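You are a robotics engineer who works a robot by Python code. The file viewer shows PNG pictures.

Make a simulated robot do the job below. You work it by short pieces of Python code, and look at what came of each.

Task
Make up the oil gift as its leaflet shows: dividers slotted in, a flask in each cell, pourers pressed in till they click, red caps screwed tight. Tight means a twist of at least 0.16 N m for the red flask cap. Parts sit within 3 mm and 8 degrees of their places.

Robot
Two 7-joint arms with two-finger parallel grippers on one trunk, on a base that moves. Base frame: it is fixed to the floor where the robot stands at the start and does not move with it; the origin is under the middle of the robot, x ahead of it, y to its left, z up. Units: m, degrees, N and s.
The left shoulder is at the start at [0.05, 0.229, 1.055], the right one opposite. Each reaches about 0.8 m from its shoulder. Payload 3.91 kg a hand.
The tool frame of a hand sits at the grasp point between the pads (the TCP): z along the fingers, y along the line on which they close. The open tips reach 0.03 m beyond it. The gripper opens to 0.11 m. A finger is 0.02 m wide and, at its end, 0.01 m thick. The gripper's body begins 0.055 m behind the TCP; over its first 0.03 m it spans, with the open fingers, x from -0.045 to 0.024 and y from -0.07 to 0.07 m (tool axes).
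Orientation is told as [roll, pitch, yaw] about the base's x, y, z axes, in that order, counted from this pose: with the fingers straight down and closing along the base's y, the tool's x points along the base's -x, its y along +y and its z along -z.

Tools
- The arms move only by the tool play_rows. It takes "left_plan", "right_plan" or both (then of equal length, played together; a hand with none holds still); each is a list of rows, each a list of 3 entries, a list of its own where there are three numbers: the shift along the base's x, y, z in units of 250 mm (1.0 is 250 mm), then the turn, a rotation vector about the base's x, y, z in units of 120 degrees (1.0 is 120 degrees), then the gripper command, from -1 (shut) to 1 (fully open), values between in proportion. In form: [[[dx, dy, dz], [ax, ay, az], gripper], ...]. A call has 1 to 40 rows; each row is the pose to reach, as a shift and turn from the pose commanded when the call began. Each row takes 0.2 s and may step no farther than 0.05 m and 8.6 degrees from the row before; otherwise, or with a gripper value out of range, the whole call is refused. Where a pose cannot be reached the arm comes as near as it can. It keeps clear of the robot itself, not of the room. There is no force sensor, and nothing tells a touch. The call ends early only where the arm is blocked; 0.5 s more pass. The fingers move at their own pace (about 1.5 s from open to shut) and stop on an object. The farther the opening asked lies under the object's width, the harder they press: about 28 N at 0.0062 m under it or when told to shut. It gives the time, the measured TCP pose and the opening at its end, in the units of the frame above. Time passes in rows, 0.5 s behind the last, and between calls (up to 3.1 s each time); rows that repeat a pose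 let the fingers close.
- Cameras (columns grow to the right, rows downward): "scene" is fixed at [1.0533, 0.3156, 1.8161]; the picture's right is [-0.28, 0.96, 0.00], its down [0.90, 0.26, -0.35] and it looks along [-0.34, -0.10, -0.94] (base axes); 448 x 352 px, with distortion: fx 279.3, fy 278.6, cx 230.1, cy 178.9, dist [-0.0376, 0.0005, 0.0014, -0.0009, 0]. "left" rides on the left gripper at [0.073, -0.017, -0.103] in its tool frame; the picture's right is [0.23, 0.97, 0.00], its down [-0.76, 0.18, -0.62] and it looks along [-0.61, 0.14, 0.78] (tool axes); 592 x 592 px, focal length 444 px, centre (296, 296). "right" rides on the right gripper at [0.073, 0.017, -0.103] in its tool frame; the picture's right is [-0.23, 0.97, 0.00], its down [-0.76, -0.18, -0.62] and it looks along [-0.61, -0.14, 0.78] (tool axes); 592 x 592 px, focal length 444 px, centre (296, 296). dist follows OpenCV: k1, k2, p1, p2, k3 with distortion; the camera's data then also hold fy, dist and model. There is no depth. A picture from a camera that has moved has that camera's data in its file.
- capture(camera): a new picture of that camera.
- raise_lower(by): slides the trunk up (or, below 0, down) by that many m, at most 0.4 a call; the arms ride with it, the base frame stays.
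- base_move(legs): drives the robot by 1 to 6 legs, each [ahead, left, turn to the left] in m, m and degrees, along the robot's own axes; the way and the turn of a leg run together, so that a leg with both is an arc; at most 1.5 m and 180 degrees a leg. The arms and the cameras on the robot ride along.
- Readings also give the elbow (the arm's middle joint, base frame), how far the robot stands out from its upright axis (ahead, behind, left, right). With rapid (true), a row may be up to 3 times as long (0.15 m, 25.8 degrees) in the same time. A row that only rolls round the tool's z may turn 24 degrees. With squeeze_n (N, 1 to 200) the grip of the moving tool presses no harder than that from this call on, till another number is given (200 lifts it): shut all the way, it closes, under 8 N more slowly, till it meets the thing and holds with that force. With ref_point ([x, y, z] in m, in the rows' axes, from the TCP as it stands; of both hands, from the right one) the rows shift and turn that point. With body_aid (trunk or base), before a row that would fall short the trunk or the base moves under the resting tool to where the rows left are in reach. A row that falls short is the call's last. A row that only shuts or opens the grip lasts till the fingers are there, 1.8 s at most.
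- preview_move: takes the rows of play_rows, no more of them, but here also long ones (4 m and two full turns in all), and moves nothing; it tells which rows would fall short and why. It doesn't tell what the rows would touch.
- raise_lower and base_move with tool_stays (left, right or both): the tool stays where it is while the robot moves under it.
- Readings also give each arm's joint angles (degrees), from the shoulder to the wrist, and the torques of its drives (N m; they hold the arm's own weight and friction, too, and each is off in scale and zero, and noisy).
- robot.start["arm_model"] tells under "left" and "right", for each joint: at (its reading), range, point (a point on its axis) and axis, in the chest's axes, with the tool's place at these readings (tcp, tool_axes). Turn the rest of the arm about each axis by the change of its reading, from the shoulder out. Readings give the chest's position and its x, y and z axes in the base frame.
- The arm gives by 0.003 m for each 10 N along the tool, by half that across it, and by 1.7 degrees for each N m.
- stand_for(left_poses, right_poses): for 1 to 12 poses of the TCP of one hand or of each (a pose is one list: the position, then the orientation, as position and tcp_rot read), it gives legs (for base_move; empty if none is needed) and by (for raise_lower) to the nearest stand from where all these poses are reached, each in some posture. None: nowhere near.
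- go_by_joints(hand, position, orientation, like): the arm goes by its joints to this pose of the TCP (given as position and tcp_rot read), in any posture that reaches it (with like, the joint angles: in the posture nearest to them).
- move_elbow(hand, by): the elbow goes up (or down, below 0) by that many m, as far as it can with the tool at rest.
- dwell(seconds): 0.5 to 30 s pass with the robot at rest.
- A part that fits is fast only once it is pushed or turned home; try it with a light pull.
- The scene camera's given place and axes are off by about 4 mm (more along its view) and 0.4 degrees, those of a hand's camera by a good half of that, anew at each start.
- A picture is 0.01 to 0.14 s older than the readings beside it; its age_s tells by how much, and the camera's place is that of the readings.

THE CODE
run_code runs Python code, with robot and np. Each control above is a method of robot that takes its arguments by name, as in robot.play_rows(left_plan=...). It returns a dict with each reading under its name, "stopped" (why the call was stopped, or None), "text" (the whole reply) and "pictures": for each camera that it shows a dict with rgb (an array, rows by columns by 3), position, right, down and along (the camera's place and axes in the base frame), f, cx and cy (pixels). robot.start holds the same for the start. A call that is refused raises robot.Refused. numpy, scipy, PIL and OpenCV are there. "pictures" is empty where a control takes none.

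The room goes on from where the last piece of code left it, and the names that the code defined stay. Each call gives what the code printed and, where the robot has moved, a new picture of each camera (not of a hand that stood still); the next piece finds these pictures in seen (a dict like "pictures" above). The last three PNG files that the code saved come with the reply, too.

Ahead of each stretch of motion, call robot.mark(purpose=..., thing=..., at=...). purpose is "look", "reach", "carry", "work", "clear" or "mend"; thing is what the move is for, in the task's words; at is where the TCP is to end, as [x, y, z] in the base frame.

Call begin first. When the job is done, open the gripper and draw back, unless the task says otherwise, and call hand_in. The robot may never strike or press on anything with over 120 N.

Request:
begin()

```text
The code runs in /workdir/runs/start0.
time: 0.0
left_position: [0.2736, 0.362, 0.9896]
left_tcp_rot: [0.0, 0.0, 0.0]
left_opening: 0.1099
left_joint angles: [30.3, 103.6, -8.2, 131.3, 114.1, -98.7, 38.6]
left_joint torques: [3.88, 7.39, 3.68, -1.58, 0.07, 0.06, 0.07]
left_elbow: [0.0307, 0.5327, 1.1246]
right_position: [0.3523, 0.0216, 1.1028]
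right_tcp_rot: [0.0, 0.0, -0.1]
right_opening: 0.1101
right_joint angles: [113.3, 8.8, -72.0, 90.3, -65.3, 109.8, -90.3]
right_joint torques: [12.88, 2.46, 4.93, -1.66, -0.07, 0.06, 0.05]
right_elbow: [0.3292, -0.2574, 1.1851]
trunk travel left (down, up): [-0.275, 0.228]
robot x, y, heading: [0.0034, 0.0018, -0.1]
stands out: [0.405, 0.295, 0.601, 0.318]
chest position: [0.0005, 0.0001, 1.0539]
chest axes: [[1.0, 0.0, 0.0], [0.0, 1.0, 0.0], [0.0, 0.0, 1.0]]
at 0 s; pictures: scene, right, left
```

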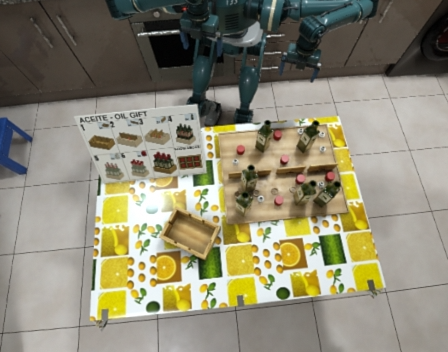

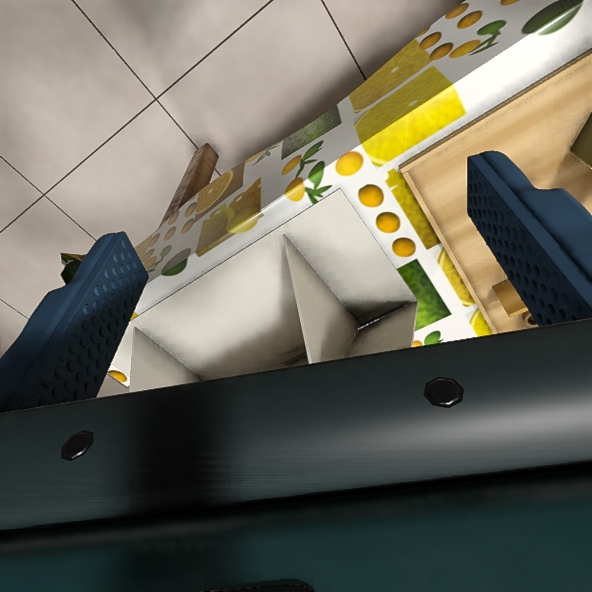

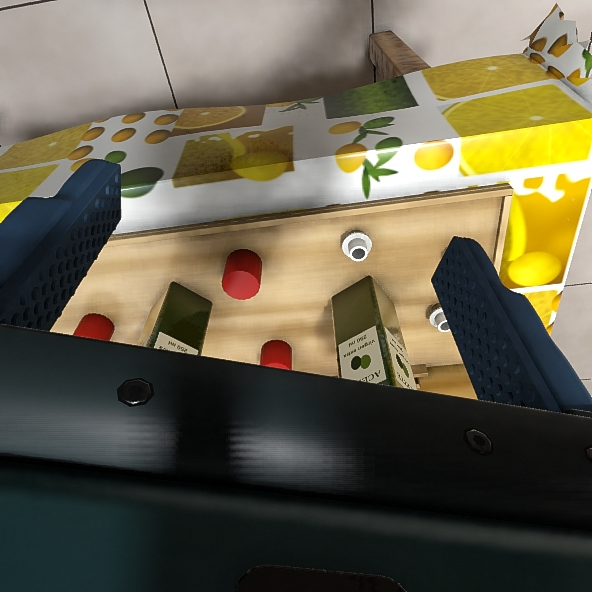

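```python
import numpy as np, cv2, os
from PIL import Image
s=robot.start
print(s.keys())
for k,v in s['pictures'].items():
    print(k,{a:(b if a!='rgb' else b.shape) for a,b in v.items()})
print(s['arm_model'])
print(s['text'])
im=s['pictures']['scene']['rgb']
def crop(im,x0,y0,x1,y1,sc,name):
    Image.fromarray(im[y0:y1,x0:x1]).resize(((x1-x0)*sc,(y1-y0)*sc),Image.BICUBIC).save(name)
crop(im,65,95,215,195,8,'a.png')
crop(im,205,110,365,235,8,'b.png')
crop(im,145,195,235,275,10,'c.png')
print(os.getcwd(),os.listdir('.'))
```

```text
dict_keys(['stopped', 'text', 'time', 'left_position', 'left_tcp_rot', 'left_opening', 'left_joint angles', 'left_joint torques', 'left_elbow', 'right_position', 'right_tcp_rot', 'right_opening', 'right_joint angles', 'right_joint torques', 'right_elbow', 'trunk travel left (down, up)', 'robot x, y, heading', 'stands out', 'chest position', 'chest axes', 'pictures', 'arm_model'])
scene {'position': array([1.0533, 0.3156, 1.8161]), 'right': array([-0.2763,  0.9611,  0.    ]), 'down': array([ 0.9007,  0.2589, -0.3489]), 'along': array([-0.3353, -0.0964, -0.9371]), 'f': 279.3, 'cx': 230.1, 'cy': 178.9, 'fy': 278.6, 'dist': array([-0.0376,  0.0005,  0.0014, -0.0009,  0.    ]), 'model': 'radial', 'age_s': 0.085, 'rgb': (352, 448, 3)}
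right {'position': array([0.2784, 0.0377, 1.2068]), 'right': array([0.2272, 0.9739, 0.0014]), 'down': array([ 0.7617, -0.1786,  0.6228]), 'along': array([ 0.6068, -0.1404, -0.7823]), 'f': 443.8, 'cx': 296.0, 'cy': 296.0, 'age_s': 0.099, 'rgb': (592, 592, 3)}
left {'position': array([0.2006, 0.3453, 1.0943]), 'right': array([-0.2272,  0.9738,  0.0014]), 'down': array([0.761 , 0.1767, 0.6242]), 'along': array([ 0.6076,  0.1428, -0.7812]), 'f': 443.8, 'cx': 296.0, 'cy': 296.0, 'age_s': 0.101, 'rgb': (592, 592, 3)}
{'left': {'at': [30.34, 103.62, -8.21, 131.31, 114.11, -98.72, 38.57], 'range': [[-66.0, 170.0], [-23.0, 147.0], [-147.0, 147.0], [2.0, 144.0], [-164.0, 164.0], [-115.0, 115.0], [-172.0, 172.0]], 'point': [[0.05, 0.1646, 0.0], [0.05, 0.229, 0.0], [0.0389, 0.3194, 0.0189], [0.0316, 0.531, 0.0706], [0.1162, 0.4868, 0.0932], [0.2739, 0.3611, 0.1242], [0.2739, 0.3611, 0.0692]], 'axis': [[0.0, -1.0, 0.0], [0.863, 0.0, 0.5052], [0.119, -0.9719, -0.2033], [0.3628, 0.2331, -0.9022], [-0.7728, 0.6163, -0.1515], [-0.6235, -0.7818, 0.0], [0.0001, 0.0, 1.0]], 'slides': [False, False, False, False, False, False, False], 'tcp': [0.2738, 0.3611, -0.0658], 'tool_axes': [[-1.0, 0.0, 0.0001], [0.0, 1.0, 0.0], [-0.0001, 0.0, -1.0]]}, 'right': {'at': [113.33, 8.8, -71.99, 90.31, -65.26, 109.78, -90.34], 'range': [[-66.0, 170.0], [-23.0, 147.0], [-147.0, 147.0], [2.0, 144.0], [-164.0, 164.0], [-115.0, 115.0], [-172.0, 172.0]], 'point': [[0.05, -0.1646, 0.0], [0.05, -0.229, 0.0], [0.1344, -0.2432, 0.0364], [0.3315, -0.2577, 0.1282], [0.3503, -0.1703, 0.1686], [0.3515, 0.0216, 0.2379], [0.3515, 0.0216, 0.1829]], 'axis': [[0.0, -1.0, 0.0], [0.3961, 0.0, -0.9182], [0.9074, -0.1531, 0.3914], [-0.4201, -0.3056, 0.8545], [0.0063, 0.9406, 0.3394], [-1.0, 0.0065, 0.0004], [-0.0004, 0.0011, -1.0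]], 'slides': [False, False, False, False, False, False, False], 'tcp': [0.3515, 0.0218, 0.0479], 'tool_axes': [[-1.0, 0.0007, 0.0004], [0.0007, 1.0, 0.0011], [-0.0004, 0.0011, -1.0]]}}
time: 0.0
left_position: [0.2736, 0.362, 0.9896]
left_tcp_rot: [0.0, 0.0, 0.0]
left_opening: 0.1099
left_joint angles: [30.3, 103.6, -8.2, 131.3, 114.1, -98.7, 38.6]
left_joint torques: [3.88, 7.39, 3.68, -1.58, 0.07, 0.06, 0.07]
left_elbow: [0.0307, 0.5327, 1.1246]
right_position: [0.3523, 0.0216, 1.1028]
right_tcp_rot: [0.0, 0.0, -0.1]
right_opening: 0.1101
right_joint angles: [113.3, 8.8, -72.0, 90.3, -65.3, 109.8, -90.3]
right_joint torques: [12.88, 2.46, 4.93, -1.66, -0.07, 0.06, 0.05]
right_elbow: [0.3292, -0.2574, 1.1851]
trunk travel left (down, up): [-0.275, 0.228]
robot x, y, heading: [0.0034, 0.0018, -0.1]
stands out: [0.405, 0.295, 0.601, 0.318]
chest position: [0.0005, 0.0001, 1.0539]
chest axes: [[1.0, 0.0, 0.0], [0.0, 1.0, 0.0], [0.0, 0.0, 1.0]]
/workdir/runs/start0 ['now.json', '.link', '.new', 'a.png', '.mark', 'c.png', '.shown', 'printed.txt', 'pics', 'b.png']
at 0 s; pictures: a.png, b.png, c.png
```

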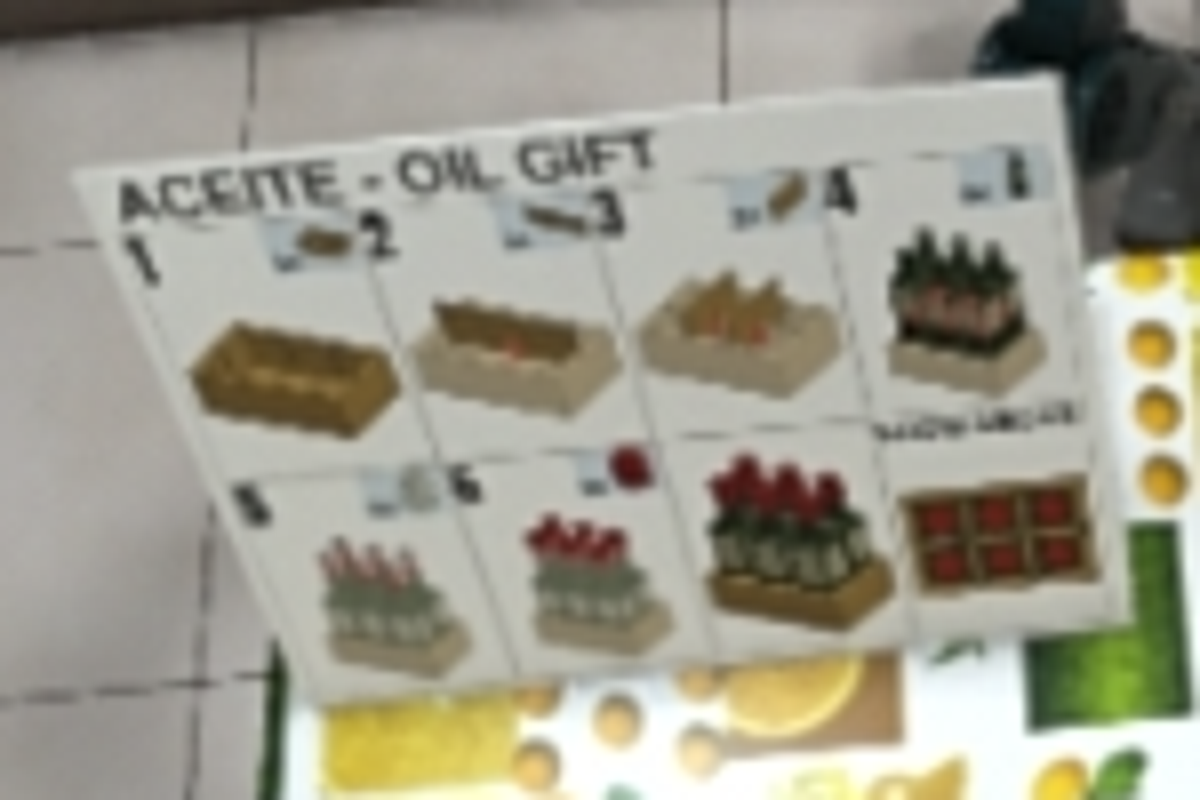

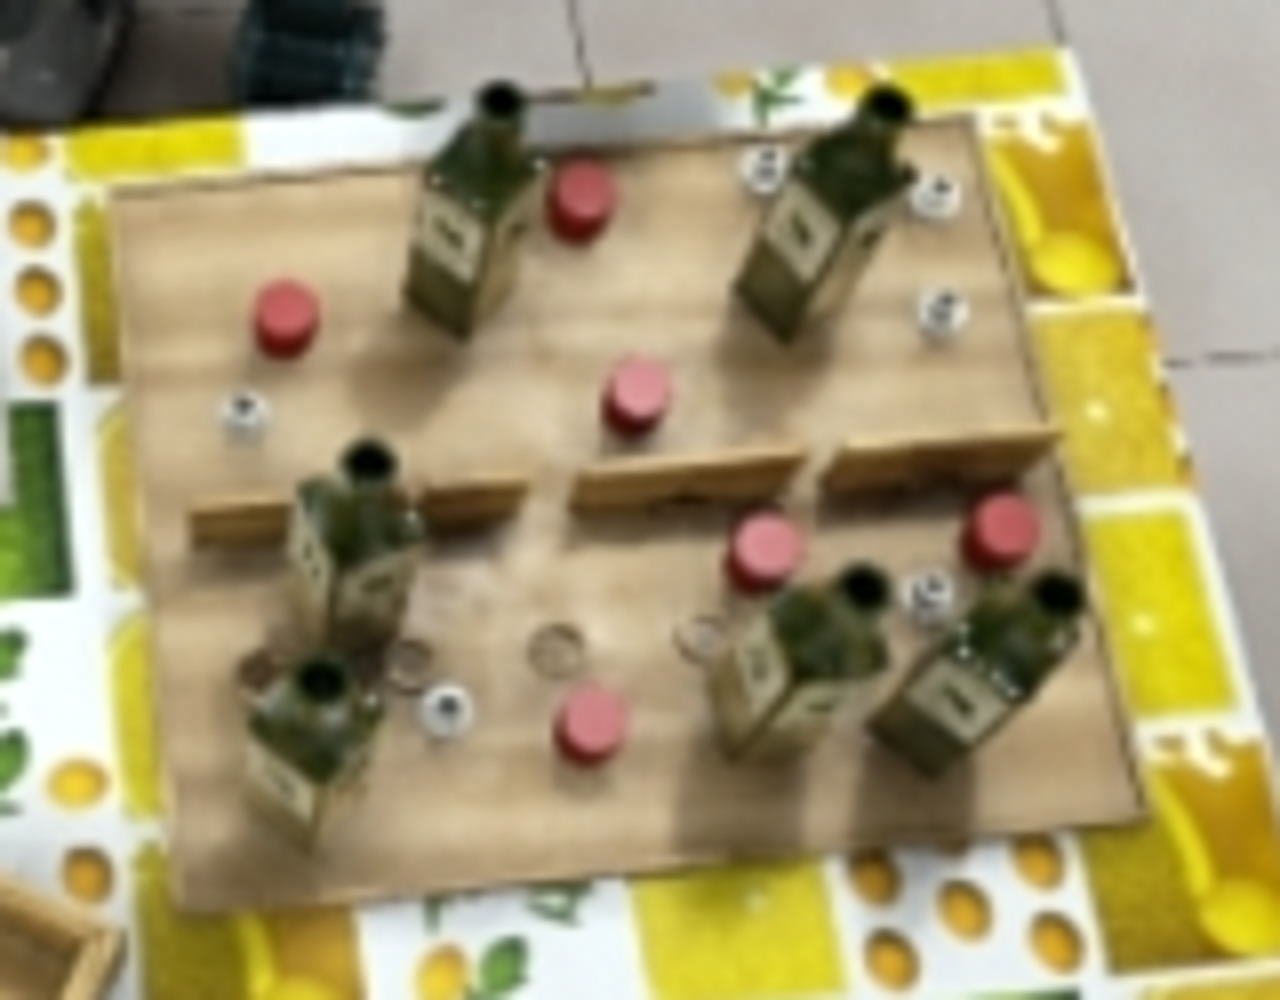

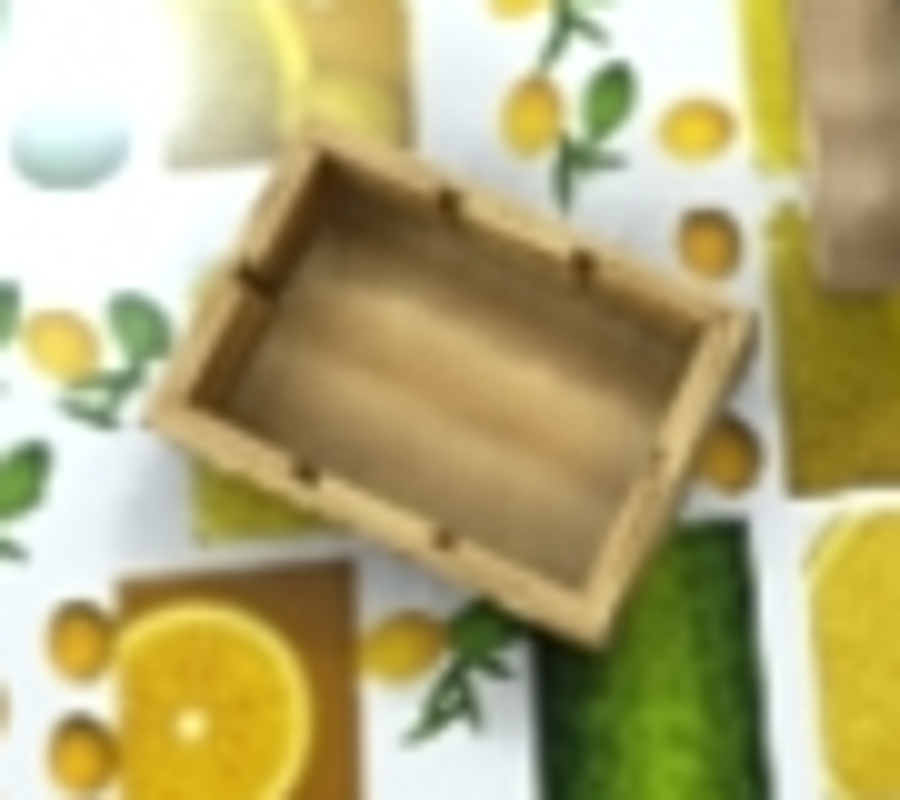

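```python
from scipy.spatial.transform import Rotation as Rot
from scipy.optimize import least_squares
def camR(c): return np.array([c['right'],c['down'],c['along']],float)
def proj(c,P):
    P=np.atleast_2d(np.array(P,float)); q=(P-c['position'])@camR(c).T
    x=q[:,0]/q[:,2]; y=q[:,1]/q[:,2]
    if 'dist' in c:
        k1,k2,p1,p2,k3=c['dist']; r2=x*x+y*y; d=1+k1*r2+k2*r2**2+k3*r2**3
        x,y=x*d+2*p1*x*y+p2*(r2+2*x*x), y*d+p1*(r2+2*y*y)+2*p2*x*y
    return np.c_[c['cx']+c['f']*x,c['cy']+c.get('fy',c['f'])*y]
def ray(c,uv):
    u,v=uv
    if 'dist' in c:
        K=np.array([[c['f'],0,c['cx']],[0,c['fy'],c['cy']],[0,0,1]])
        x,y=cv2.undistortPoints(np.array([[[u,v]]],float),K,np.array(c['dist'],float))[0,0]
    else: x,y=(u-c['cx'])/c['f'],(v-c['cy'])/c['f']
    d=np.array([x,y,1])@camR(c); return d/np.linalg.norm(d)
def onz(c,uv,z):
    d=ray(c,uv); p=np.array(c['position']); return p+d*(z-p[2])/d[2]
def tri(obs):
    A=np.zeros((3,3));b=np.zeros(3)
    for c,uv in obs:
        d=ray(c,uv);M=np.eye(3)-np.outer(d,d);A+=M;b+=M@c['position']
    P=np.linalg.solve(A,b)
    return P,[np.round(proj(c,P)[0]-uv,1) for c,uv in obs]
def avg(cam,n=8):
    L=[robot.capture(camera=cam)['pictures'][cam] for i in range(n)]
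    c=dict(L[-1]); c['rgb']=np.mean([l['rgb'].astype(float) for l in L],0).round().astype(np.uint8); return c
from PIL import ImageDraw
def zoom(c,x0,y0,x1,y1,sc,name,pts=None,grid=0,gain=1,gamma=1,lines=None):
    a=c['rgb'][y0:y1,x0:x1].astype(float)/255
    a=(np.clip(a*gain,0,1)**gamma*255).astype(np.uint8)
    I=Image.fromarray(a).resize((a.shape[1]*sc,a.shape[0]*sc),Image.LANCZOS)
    D=ImageDraw.Draw(I)
    f=lambda u,v:((u-x0+.5)*sc,(v-y0+.5)*sc)
    if grid:
        for u in range((x0//grid+1)*grid,x1,grid):
            X=f(u,0)[0];D.line([X,0,X,8],fill=(255,0,255));D.text((X+2,8),str(u),fill=(255,0,255))
        for v in range((y0//grid+1)*grid,y1,grid):
            Y=f(0,v)[1];D.line([0,Y,8,Y],fill=(255,0,255));D.text((10,Y-5),str(v),fill=(255,0,255))
    if pts is not None:
        for u,v in pts:
            X,Y=f(u,v);D.line([X-4,Y,X+4,Y],fill=(0,255,255));D.line([X,Y-4,X,Y+4],fill=(0,255,255))
    if lines is not None:
        for L in lines:
            D.line([f(u,v) for u,v in L],fill=(0,255,255))
    I.save(name); return I
S0=avg('scene',16);L0=avg('left',4);R0=avg('right',4)
zoom(S0,205,110,365,235,8,'a.png',grid=10)
zoom(L0,0,150,592,420,2,'b.png',grid=20)
zoom(S0,65,95,215,195,8,'c.png')
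print(robot.capture(camera='scene')['text'])
```

```text
taken
at 0 s; pictures: a.png, b.png, c.png
```

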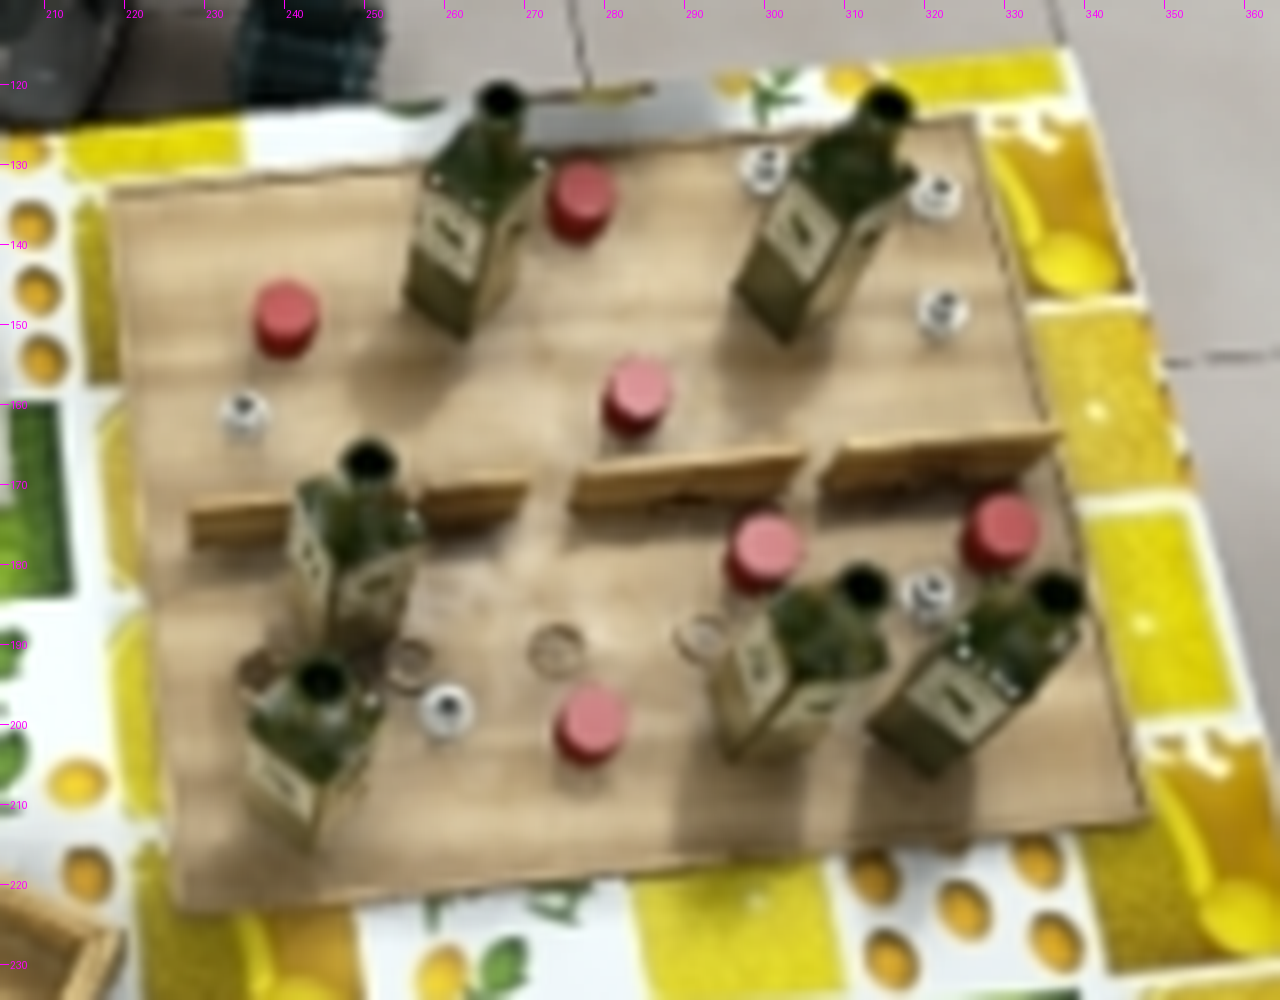

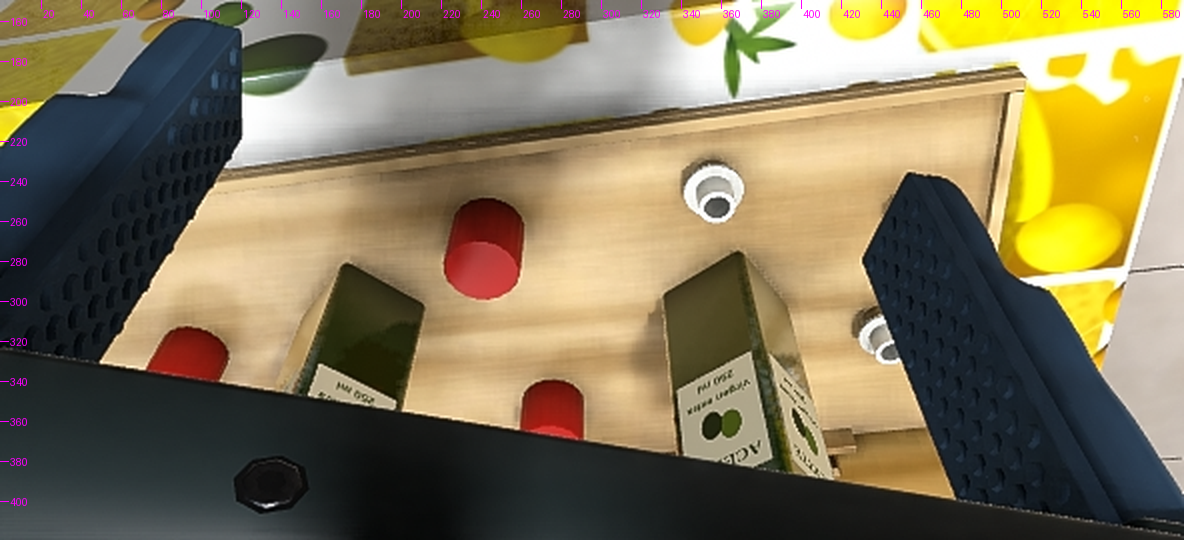

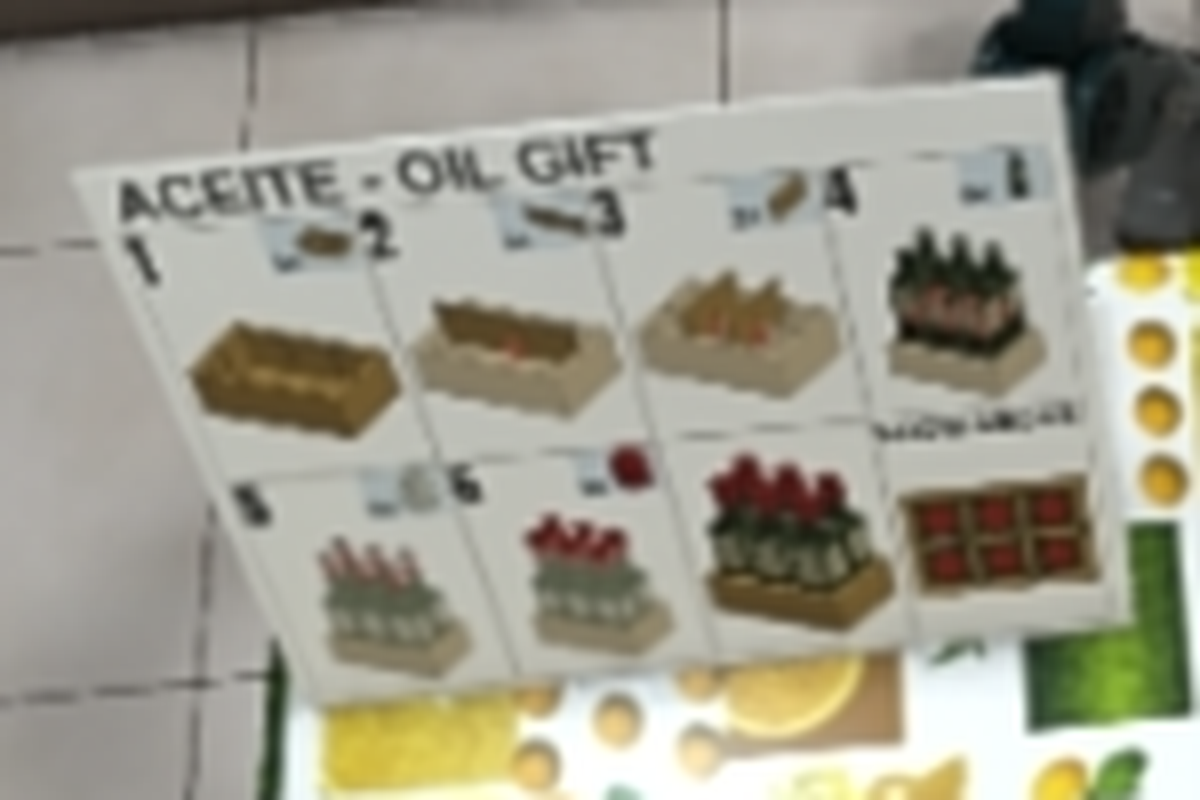

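```python
def z8(x,y,x0=205,y0=110,sc=8): return (x0+x/sc-.5,y0+y/sc-.5)
def zl(x,y): return (x/2-.5,150+y/2-.5)
for n,a,b in [('cap top',z8(584,188),zl(483,270)),('pourer top',z8(767,160),zl(716,207)),('tray corner',z8(975,115),zl(1022,72)),('lemon',z8(1075,266),zl(1068,238)),('pourer3',z8(948,305),zl(888,349))]:
    print(n,*tri([(S0,a),(L0,b)]))
zoom(R0,100,120,592,400,2,'a.png',grid=20)
zoom(S0,0,0,448,352,3,'b.png',grid=20)
```

```text
cap top [0.43435583 0.34801037 0.79154872] [array([0.9, 0.2]), array([-4.6, -0.9])]
pourer top [0.38545735 0.43751125 0.78482372] [array([ 0.9, -0. ]), array([-4.3, -0.8])]
tray corner [0.31029802 0.54385818 0.76289728] [array([ 0.7, -0.2]), array([-3.9, -0.2])]
lemon [0.38273162 0.61233591 0.75500444] [array([ 0.7, -0.2]), array([-3.5, -0.4])]
pourer3 [0.44338749 0.54286597 0.78401566] [array([ 0.5, -0.1]), array([-2.3, -0.4])]
at 0 s; pictures: a.png, b.png
```

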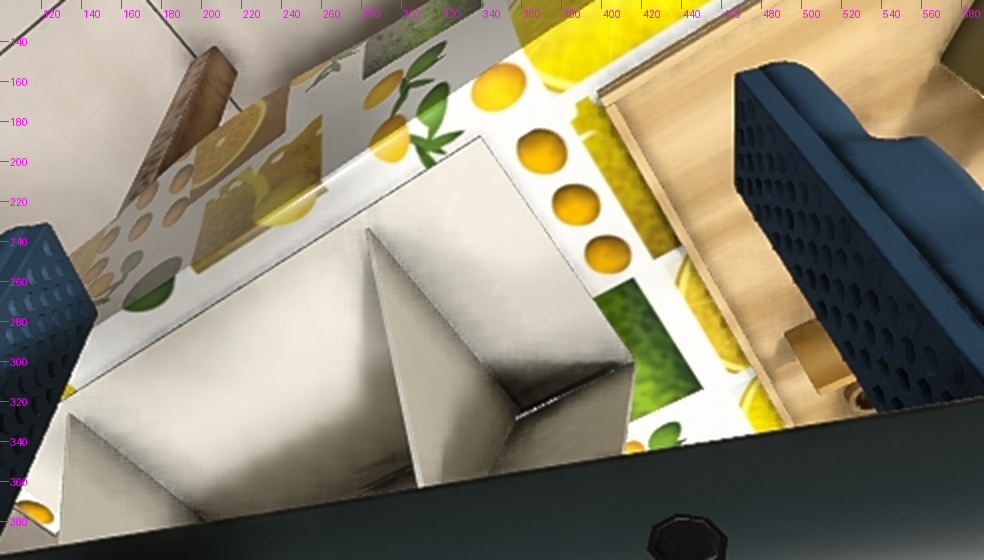

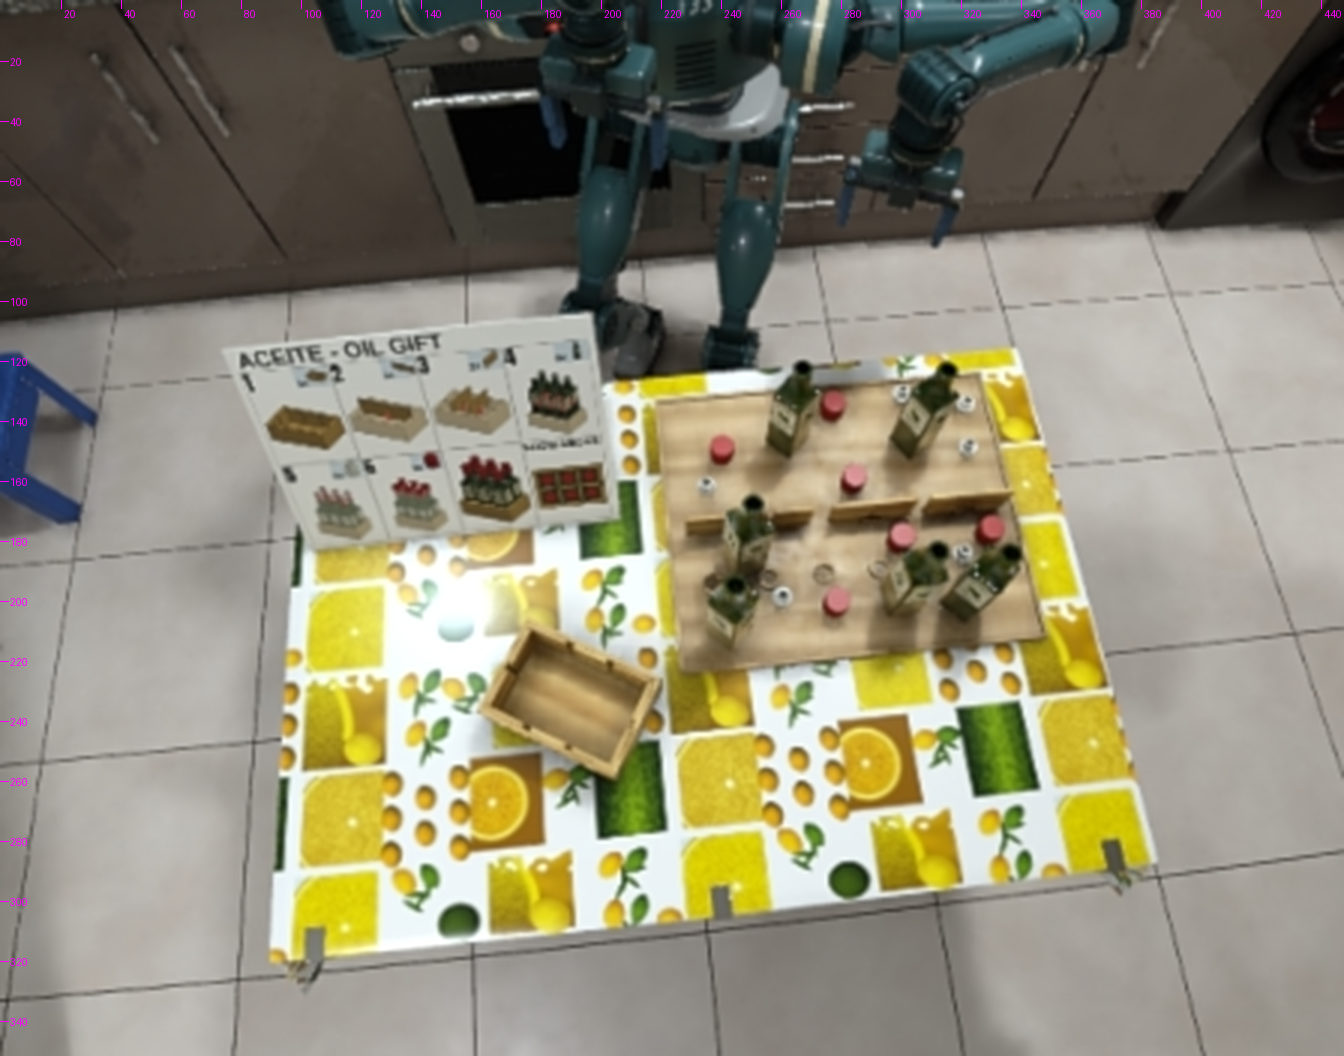

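```python
def ortho(c,z,x0,x1,y0,y1,res,name,grid=0.05,pts=None,gain=1,gamma=1,lines=None):
    # image up = +x, left = +y
    xs=np.arange(x1,x0,-res); ys=np.arange(y1,y0,-res)
    X,Y=np.meshgrid(xs,ys,indexing='ij')
    P=np.c_[X.ravel(),Y.ravel(),np.full(X.size,z)]
    uv=proj(c,P).astype(np.float32)
    beh=((P-c['position'])@np.array(c['along']))<=0.01; uv[beh]=-10
    o=cv2.remap(c['rgb'],uv[:,0].reshape(X.shape),uv[:,1].reshape(X.shape),cv2.INTER_CUBIC)
    o=(np.clip(o/255*gain,0,1)**gamma*255).astype(np.uint8)
    I=Image.fromarray(o);D=ImageDraw.Draw(I)
    f=lambda x,y:((y1-y)/res,(x1-x)/res)
    if grid:
        for x in np.arange(np.ceil(x0/grid)*grid,x1,grid):
            v=(x1-x)/res;D.line([0,v,10,v],fill=(255,0,255));D.text((12,v-5),'%.3f'%x,fill=(255,0,255))
            for y in np.arange(np.ceil(y0/grid)*grid,y1,grid):
                u=(y1-y)/res;D.line([u-2,v,u+2,v],fill=(255,0,255));D.line([u,v-2,u,v+2],fill=(255,0,255))
        for y in np.arange(np.ceil(y0/grid)*grid,y1,grid):
            u=(y1-y)/res;D.line([u,0,u,10],fill=(255,0,255));D.text((u-12,12),'%.3f'%y,fill=(255,0,255))
    if pts is not None:
        for p in pts:
            u,v=f(p[0],p[1]);D.line([u-5,v,u+5,v],fill=(0,255,255));D.line([u,v-5,u,v+5],fill=(0,255,255))
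    if lines is not None:
        for L in lines: D.line([f(p[0],p[1]) for p in L],fill=(0,255,255))
    if name: I.save(name)
    return o
ortho(S0,0.755,0.2,1.15,-0.45,0.75,0.001,'a.png');
for n,p in dict(f1=(500,101),f2=(885,105),f3=(369,461),f4=(321,679),f5=(862,586),f6=(1057,593)).items():
    print(n,[onz(S0,z8(*p),z).round(3) for z in (0.9,0.92,0.94)])
for p in [(315,125),(752,315),(598,650),(147,415)]:
    print(onz(S0,z8(*p,145,195,10),0.81).round(3))
for uv in [(74,116),(196.5,104),(205.5,172),(104,183)]:
    print([onz(S0,uv,z).round(3) for z in (0.755,0.9,0.95,1.0)])
```

```text
f1 [array([0.465, 0.292, 0.9  ]), array([0.478, 0.293, 0.92 ]), array([0.491, 0.293, 0.94 ])]
f2 [array([0.415, 0.469, 0.9  ]), array([0.429, 0.466, 0.92 ]), array([0.443, 0.463, 0.94 ])]
f3 [array([0.662, 0.279, 0.9  ]), array([0.671, 0.28 , 0.92 ]), array([0.679, 0.281, 0.94 ])]
f4 [array([0.766, 0.285, 0.9  ]), array([0.773, 0.286, 0.92 ]), array([0.779, 0.286, 0.94 ])]
f5 [array([0.66 , 0.501, 0.9  ]), array([0.668, 0.497, 0.92 ]), array([0.677, 0.493, 0.94 ])]
f6 [array([0.639, 0.585, 0.9  ]), array([0.648, 0.579, 0.92 ]), array([0.657, 0.573, 0.94 ])]
[0.856 0.05  0.81 ]
[0.879 0.226 0.81 ]
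[1.006 0.209 0.81 ]
[0.974 0.029 0.81 ]
[array([ 0.576, -0.551,  0.755]), array([ 0.641, -0.433,  0.9  ]), array([ 0.664, -0.392,  0.95 ]), array([ 0.686, -0.351,  1.   ])]
[array([ 0.367, -0.04 ,  0.755]), array([0.461, 0.009, 0.9  ]), array([0.493, 0.026, 0.95 ]), array([0.525, 0.042, 1.   ])]
[array([0.672, 0.101, 0.755]), array([0.724, 0.131, 0.9  ]), array([0.742, 0.141, 0.95 ]), array([0.76 , 0.151, 1.   ])]
[array([ 0.832, -0.281,  0.755]), array([ 0.862, -0.199,  0.9  ]), array([ 0.873, -0.171,  0.95 ]), array([ 0.883, -0.143,  1.   ])]
at 0 s; pictures: a.png
```

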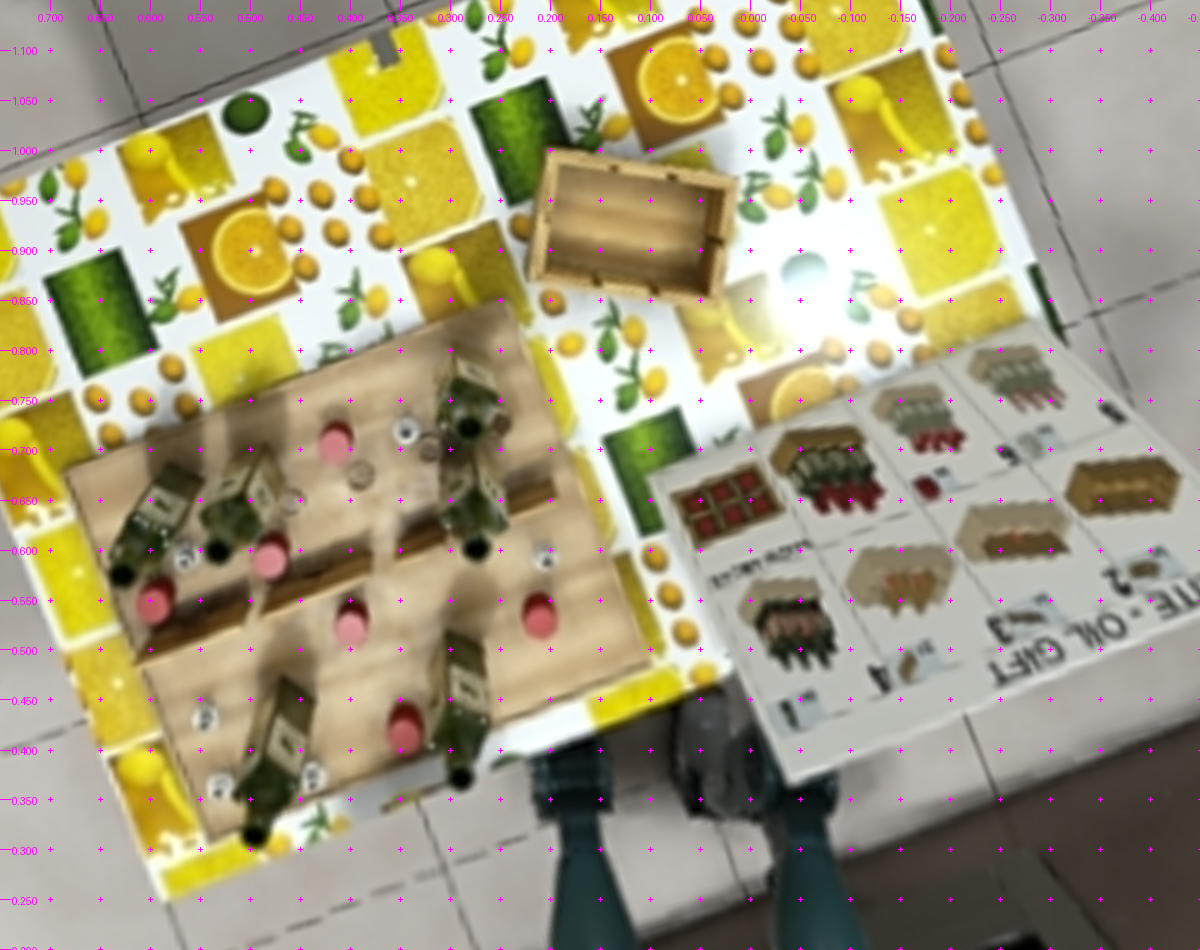

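```python
def q(hand,poses):
    try:
        r=robot.stand_for(**{hand+'_poses':poses}); print(hand,r['text'].replace('\n',' | '))
    except robot.Refused as e: print('refused',e)
cr=[[0.96,0.07,0.96,0,0,-7],[0.96,0.19,0.96,0,0,-7],[0.93,0.13,0.80,0,0,-7]]
for h in ('left','right'):
    q(h,cr)
    q(h,[[0.90,0.13,0.9,0,0,0]])
    q(h,[[0.85,0.13,0.9,0,0,0]])
    q(h,[[0.80,0.13,0.9,0,0,0]])
    q(h,[[0.75,0.13,0.9,0,0,0]])
    q(h,cr+[[0.6,0.3,0.8,0,0,20]])
    q(h,cr+[[0.385,0.44,0.78,0,0,20]])
```

```text
left legs: [[0.975, -0.525, 0.0], [0.0, 0.0, 15.0]] | by: 0.0
left legs: [[0.225, -0.075, 0.0], [0.0, 0.0, -60.0]] | by: 0.0
left legs: [[0.15, 0.0, 0.0], [0.0, 0.0, -60.0]] | by: 0.0
left legs: [[0.15, -0.075, 0.0], [0.0, 0.0, -30.0]] | by: 0.0
left legs: [[0.15, -0.075, 0.0], [0.0, 0.0, -15.0]] | by: 0.0
left legs: [[0.225, -0.075, 0.0], [0.0, 0.0, -60.0]] | by: 0.0
left legs: [[0.225, -0.075, 0.0], [0.0, 0.0, -60.0]] | by: 0.0
right legs: None | by: None
right legs: [[0.225, -0.15, 0.0], [0.0, 0.0, 90.0]] | by: 0.0
right legs: [[0.15, 0.0, 0.0], [0.0, 0.0, 90.0]] | by: 0.0
right legs: [[0.075, 0.15, 0.0], [0.0, 0.0, 60.0]] | by: 0.0
right legs: [[0.15, 0.075, 0.0], [0.0, 0.0, 30.0]] | by: 0.0
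right legs: None | by: None
right legs: None | by: None
at 0 s; pictures: scene
```

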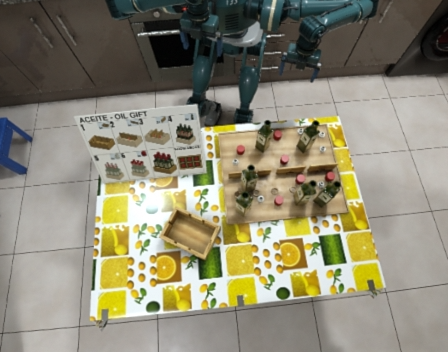

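```python
AM=robot.start['arm_model']
R0t=np.diag([-1.,1,-1])
def rpy2R(r): return Rot.from_euler('xyz',r,degrees=True).as_matrix()@R0t
def R2rpy(R): return Rot.from_matrix(R@R0t.T).as_euler('xyz',degrees=True)
def rod(a,t):
    K=np.array([[0,-a[2],a[1]],[a[2],0,-a[0]],[-a[1],a[0],0]]);return np.eye(3)+np.sin(t)*K+(1-np.cos(t))*K@K
def fk(h,q,full=False):
    m=AM[h];R=np.eye(3);t=np.zeros(3);pts=[];axs=[]
    for i in range(7):
        a=np.array(m['axis'][i]);a=a/np.linalg.norm(a);p=np.array(m['point'][i])
        pts.append(R@p+t);axs.append(R@a)
        Ri=rod(a,np.radians(q[i]-m['at'][i]));t=R@(p-Ri@p)+t;R=R@Ri
    P=R@np.array(m['tcp'])+t;Rt=R@np.array(m['tool_axes']).T
    return (P,Rt,np.array(pts),np.array(axs)) if full else (P,Rt)
def ik(h,P,R,q0,it=60,marg=3):
    rg=np.array(AM[h]['range']);q=np.array(q0,float)
    for k in range(it):
        p,r,pts,ax=fk(h,q,True)
        e=np.r_[P-p,0.25*Rot.from_matrix(R@r.T).as_rotvec()]
        if np.linalg.norm(e)<2e-4: break
        J=np.r_[np.cross(ax,p-pts).T,0.25*ax.T]
        for _ in range(3):
            dq=J.T@np.linalg.solve(J@J.T+1e-4*np.eye(6),e)
            n=q+np.degrees(dq);bad=((n<rg[:,0]+marg)&(q<=rg[:,0]+marg+.01))|((n>rg[:,1]-marg)&(q>=rg[:,1]-marg-.01))
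            if not bad.any():break
            J[:,bad]=0
        dq*=min(1,0.4/np.abs(dq).max())
        q=np.clip(q+np.degrees(dq),rg[:,0]+marg,rg[:,1]-marg)
    return q,np.linalg.norm(e)
for h in AM:
    p,r,pts,ax=fk(h,AM[h]['at'],True)
    qq=np.array(AM[h]['at'])
    out=[]
    for e in (2,10,20,30,40,50,60):
        qq[3]=e;p,r,pts,ax=fk(h,qq,True);out.append((e,round(np.linalg.norm(pts[5]-pts[1]),3)))
    print(h,out)
th=np.radians(20.5);nd=np.array([np.cos(th),np.sin(th)]);td=np.array([-np.sin(th),np.cos(th)])
for uv in [(212.5,127.6),(338,116),(385,287),(89,320),(260,121.8)]:
    p=onz(S0,uv,0.755);print(p.round(3),round(p[:2]@nd,3),round(p[:2]@td,3))
for x in (0.88,0.92,0.96,1.0):
    q('right',[[x,0.15,0.9,0,0,90]])
    q('left',[[x,0.15,0.9,0,0,0]])
zoom(S0,160,0,290,140,7,'a.png',grid=10,gamma=0.7)
```

```text
left [(2, np.float64(0.611)), (10, np.float64(0.611)), (20, np.float64(0.608)), (30, np.float64(0.6)), (40, np.float64(0.587)), (50, np.float64(0.57)), (60, np.float64(0.548))]
right [(2, np.float64(0.611)), (10, np.float64(0.611)), (20, np.float64(0.608)), (30, np.float64(0.6)), (40, np.float64(0.587)), (50, np.float64(0.57)), (60, np.float64(0.548))]
[0.465 0.067 0.755] 0.459 -0.1
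[0.251 0.587 0.755] 0.441 0.462
[0.919 0.857 0.755] 1.161 0.481
[ 1.31  -0.118  0.755] 1.186 -0.57
[0.379 0.259 0.755] 0.445 0.11
right legs: [[0.225, -0.15, 0.0], [0.0, 0.0, 90.0]] | by: 0.0
left legs: [[0.225, -0.075, 0.0], [0.0, 0.0, -60.0]] | by: 0.0
right legs: [[0.225, -0.15, 0.0], [0.0, 0.0, 90.0]] | by: 0.0
left legs: [[0.225, -0.075, 0.0], [0.0, 0.0, -60.0]] | by: 0.0
right legs: [[0.225, -0.15, 0.0], [0.0, 0.0, 90.0]] | by: 0.0
left legs: [[0.225, -0.075, 0.0], [0.0, 0.0, -60.0]] | by: 0.0
right legs: None | by: None
left legs: [[1.05, -0.525, 0.0]] | by: 0.0
at 0 s; pictures: scene, a.png
```

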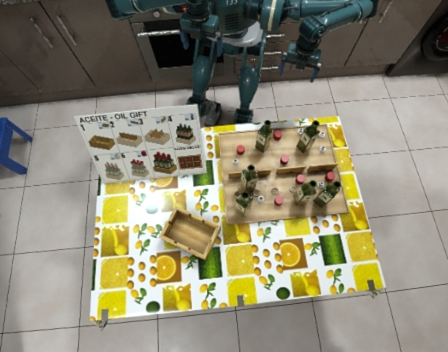

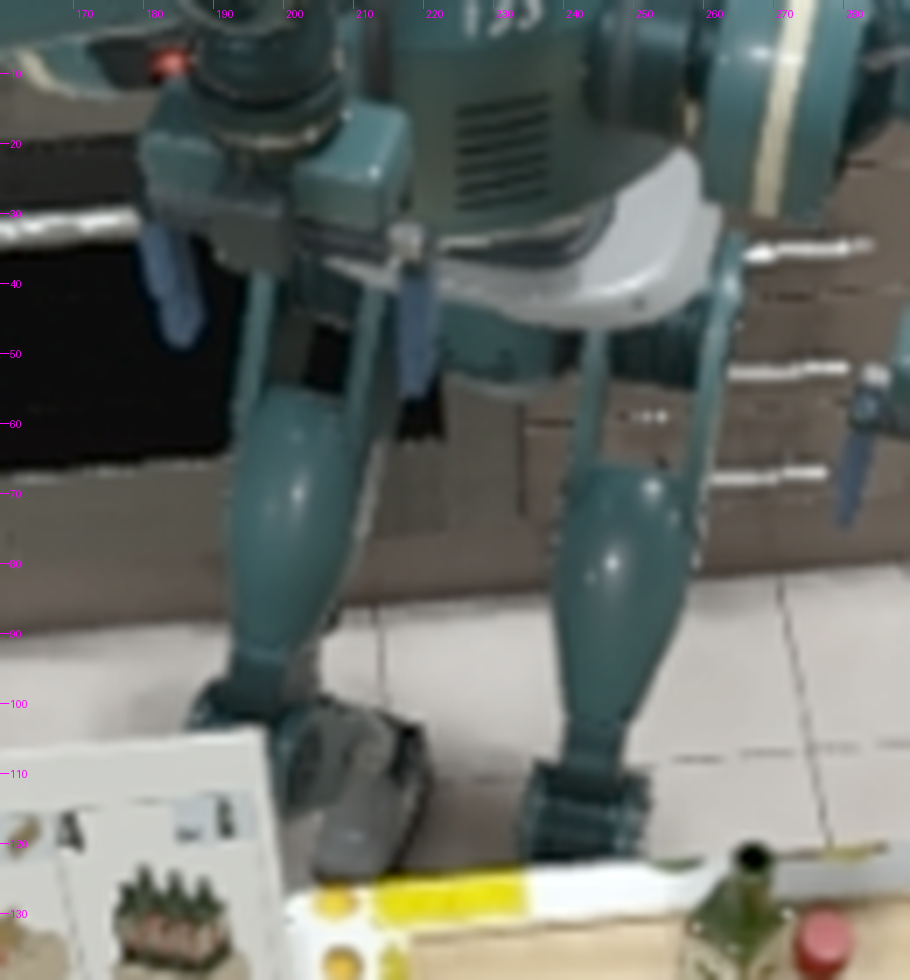

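```python
th=np.radians(22);nd=np.array([np.cos(th),np.sin(th)]);td=np.array([-np.sin(th),np.cos(th)])
def dt(p): return np.round([p[0]*nd[0]+p[1]*nd[1],p[0]*td[0]+p[1]*td[1]],3)
def xy(d,t): return d*nd+t*td
print('counter',[dt(onz(S0,uv,0.0)) for uv in [(10,105),(160,90),(280,81),(380,73)]])
print('hip',[onz(S0,(265,38),z).round(3) for z in (0.6,0.7,0.8)],[onz(S0,(261,75),z).round(3) for z in (0.4,0.5)])
print('stool',dt(onz(S0,(32,140),0.0)),dt(onz(S0,(26,173),0.0)))
caps0=[onz(S0,z8(*p),0.79) for p in [(584,188),(286,309),(639,387),(766,543),(1005,520),(593,716)]]
pour0=[onz(S0,z8(*p),0.78) for p in [(765,168),(935,195),(944,311),(244,412),(447,711),(929,593)]]
fl0=[onz(S0,z8(*p),0.93) for p in [(500,101),(885,105),(369,461),(321,679),(862,586),(1057,593)]]
for n,L in (('cap',caps0),('pour',pour0),('fl',fl0)):
    for p in L: print(n,p.round(3),dt(p))
for p in [(190,513),(529,482),(574,476),(803,455),(839,449),(1061,431)]:
    P=onz(S0,z8(*p),0.81);print('div',P.round(3),dt(P))
for p in [(190,548),(529,518),(570,510),(790,490),(820,487),(1035,465)]:
    P=onz(S0,z8(*p),0.758);print('divb',P.round(3),dt(P))
r=robot.preview_move(left_plan=[[[0.4,0.4,0],[0,0,0],1],[[1.6,0.4,0],[0,0,0],1]]);print(r)
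```

```text
counter [array([-0.385, -1.702]), array([-0.387, -0.506]), array([-0.375,  0.456]), array([-0.382,  1.299])]
hip [array([-0.281,  0.144,  0.6  ]), array([-0.171,  0.158,  0.7  ]), array([-0.061,  0.172,  0.8  ])] [array([-0.185,  0.164,  0.4  ]), array([-0.097,  0.174,  0.5  ])]
stool [-0.042 -1.471] [ 0.225 -1.474]
cap [0.433 0.344 0.79 ] [0.531 0.157]
cap [0.545 0.213 0.79 ] [ 0.585 -0.007]
cap [0.538 0.396 0.79 ] [0.647 0.165]
cap [0.603 0.474 0.79 ] [0.737 0.213]
cap [0.558 0.586 0.79 ] [0.737 0.334]
cap [0.714 0.411 0.79 ] [0.816 0.114]
pour [0.388 0.434 0.78 ] [0.523 0.257]
pour [0.379 0.525 0.78 ] [0.548 0.344]
pour [0.446 0.54  0.78 ] [0.616 0.334]
pour [0.602 0.207 0.78 ] [ 0.636 -0.034]
pour [0.728 0.344 0.78 ] [0.803 0.046]
pour [0.603 0.558 0.78 ] [0.768 0.292]
fl [0.484 0.293 0.93 ] [0.559 0.09 ]
fl [0.436 0.464 0.93 ] [0.578 0.267]
fl [0.675 0.28  0.93 ] [0.731 0.007]
fl [0.776 0.286 0.93 ] [ 0.826 -0.025]
fl [0.673 0.495 0.93 ] [0.809 0.207]
fl [0.653 0.576 0.93 ] [0.821 0.289]
div [0.674 0.199 0.81 ] [ 0.7   -0.068]
div [0.613 0.353 0.81 ] [0.701 0.098]
div [0.604 0.374 0.81 ] [0.7  0.12]
div [0.562 0.48  0.81 ] [0.7   0.234]
div [0.553 0.496 0.81 ] [0.699 0.253]
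div [0.513 0.601 0.81 ] [0.701 0.365]
divb [0.673 0.198 0.758] [ 0.698 -0.068]
divb [0.61  0.36  0.758] [0.7   0.105]
divb [0.6   0.379 0.758] [0.698 0.127]
divb [0.557 0.485 0.758] [0.699 0.241]
divb [0.551 0.5   0.758] [0.698 0.257]
divb [0.508 0.605 0.758] [0.698 0.371]
{'stopped': None, 'text': 'left hand would fall short: row 2 (row 2: joint 1, 2 at its end (1 is at the shoulder); short by 0.083 m and 0.0 degrees; no clear posture reaches the last pose from here; it does with the base 0.2 m ahead and 0.0 to the left; with body_aid the robot looks for a place from which the rows are in reach)', 'left hand would fall short': 'row 2 (row 2: joint 1, 2 at its end (1 is at the shoulder); short by 0.083 m and 0.0 degrees; no clear posture reaches the last pose from here; it does with the base 0.2 m ahead and 0.0 to the left; with body_aid the robot looks for a place from which the rows are in reach)', 'pictures': {}}
at 0 s; pictures: scene
```

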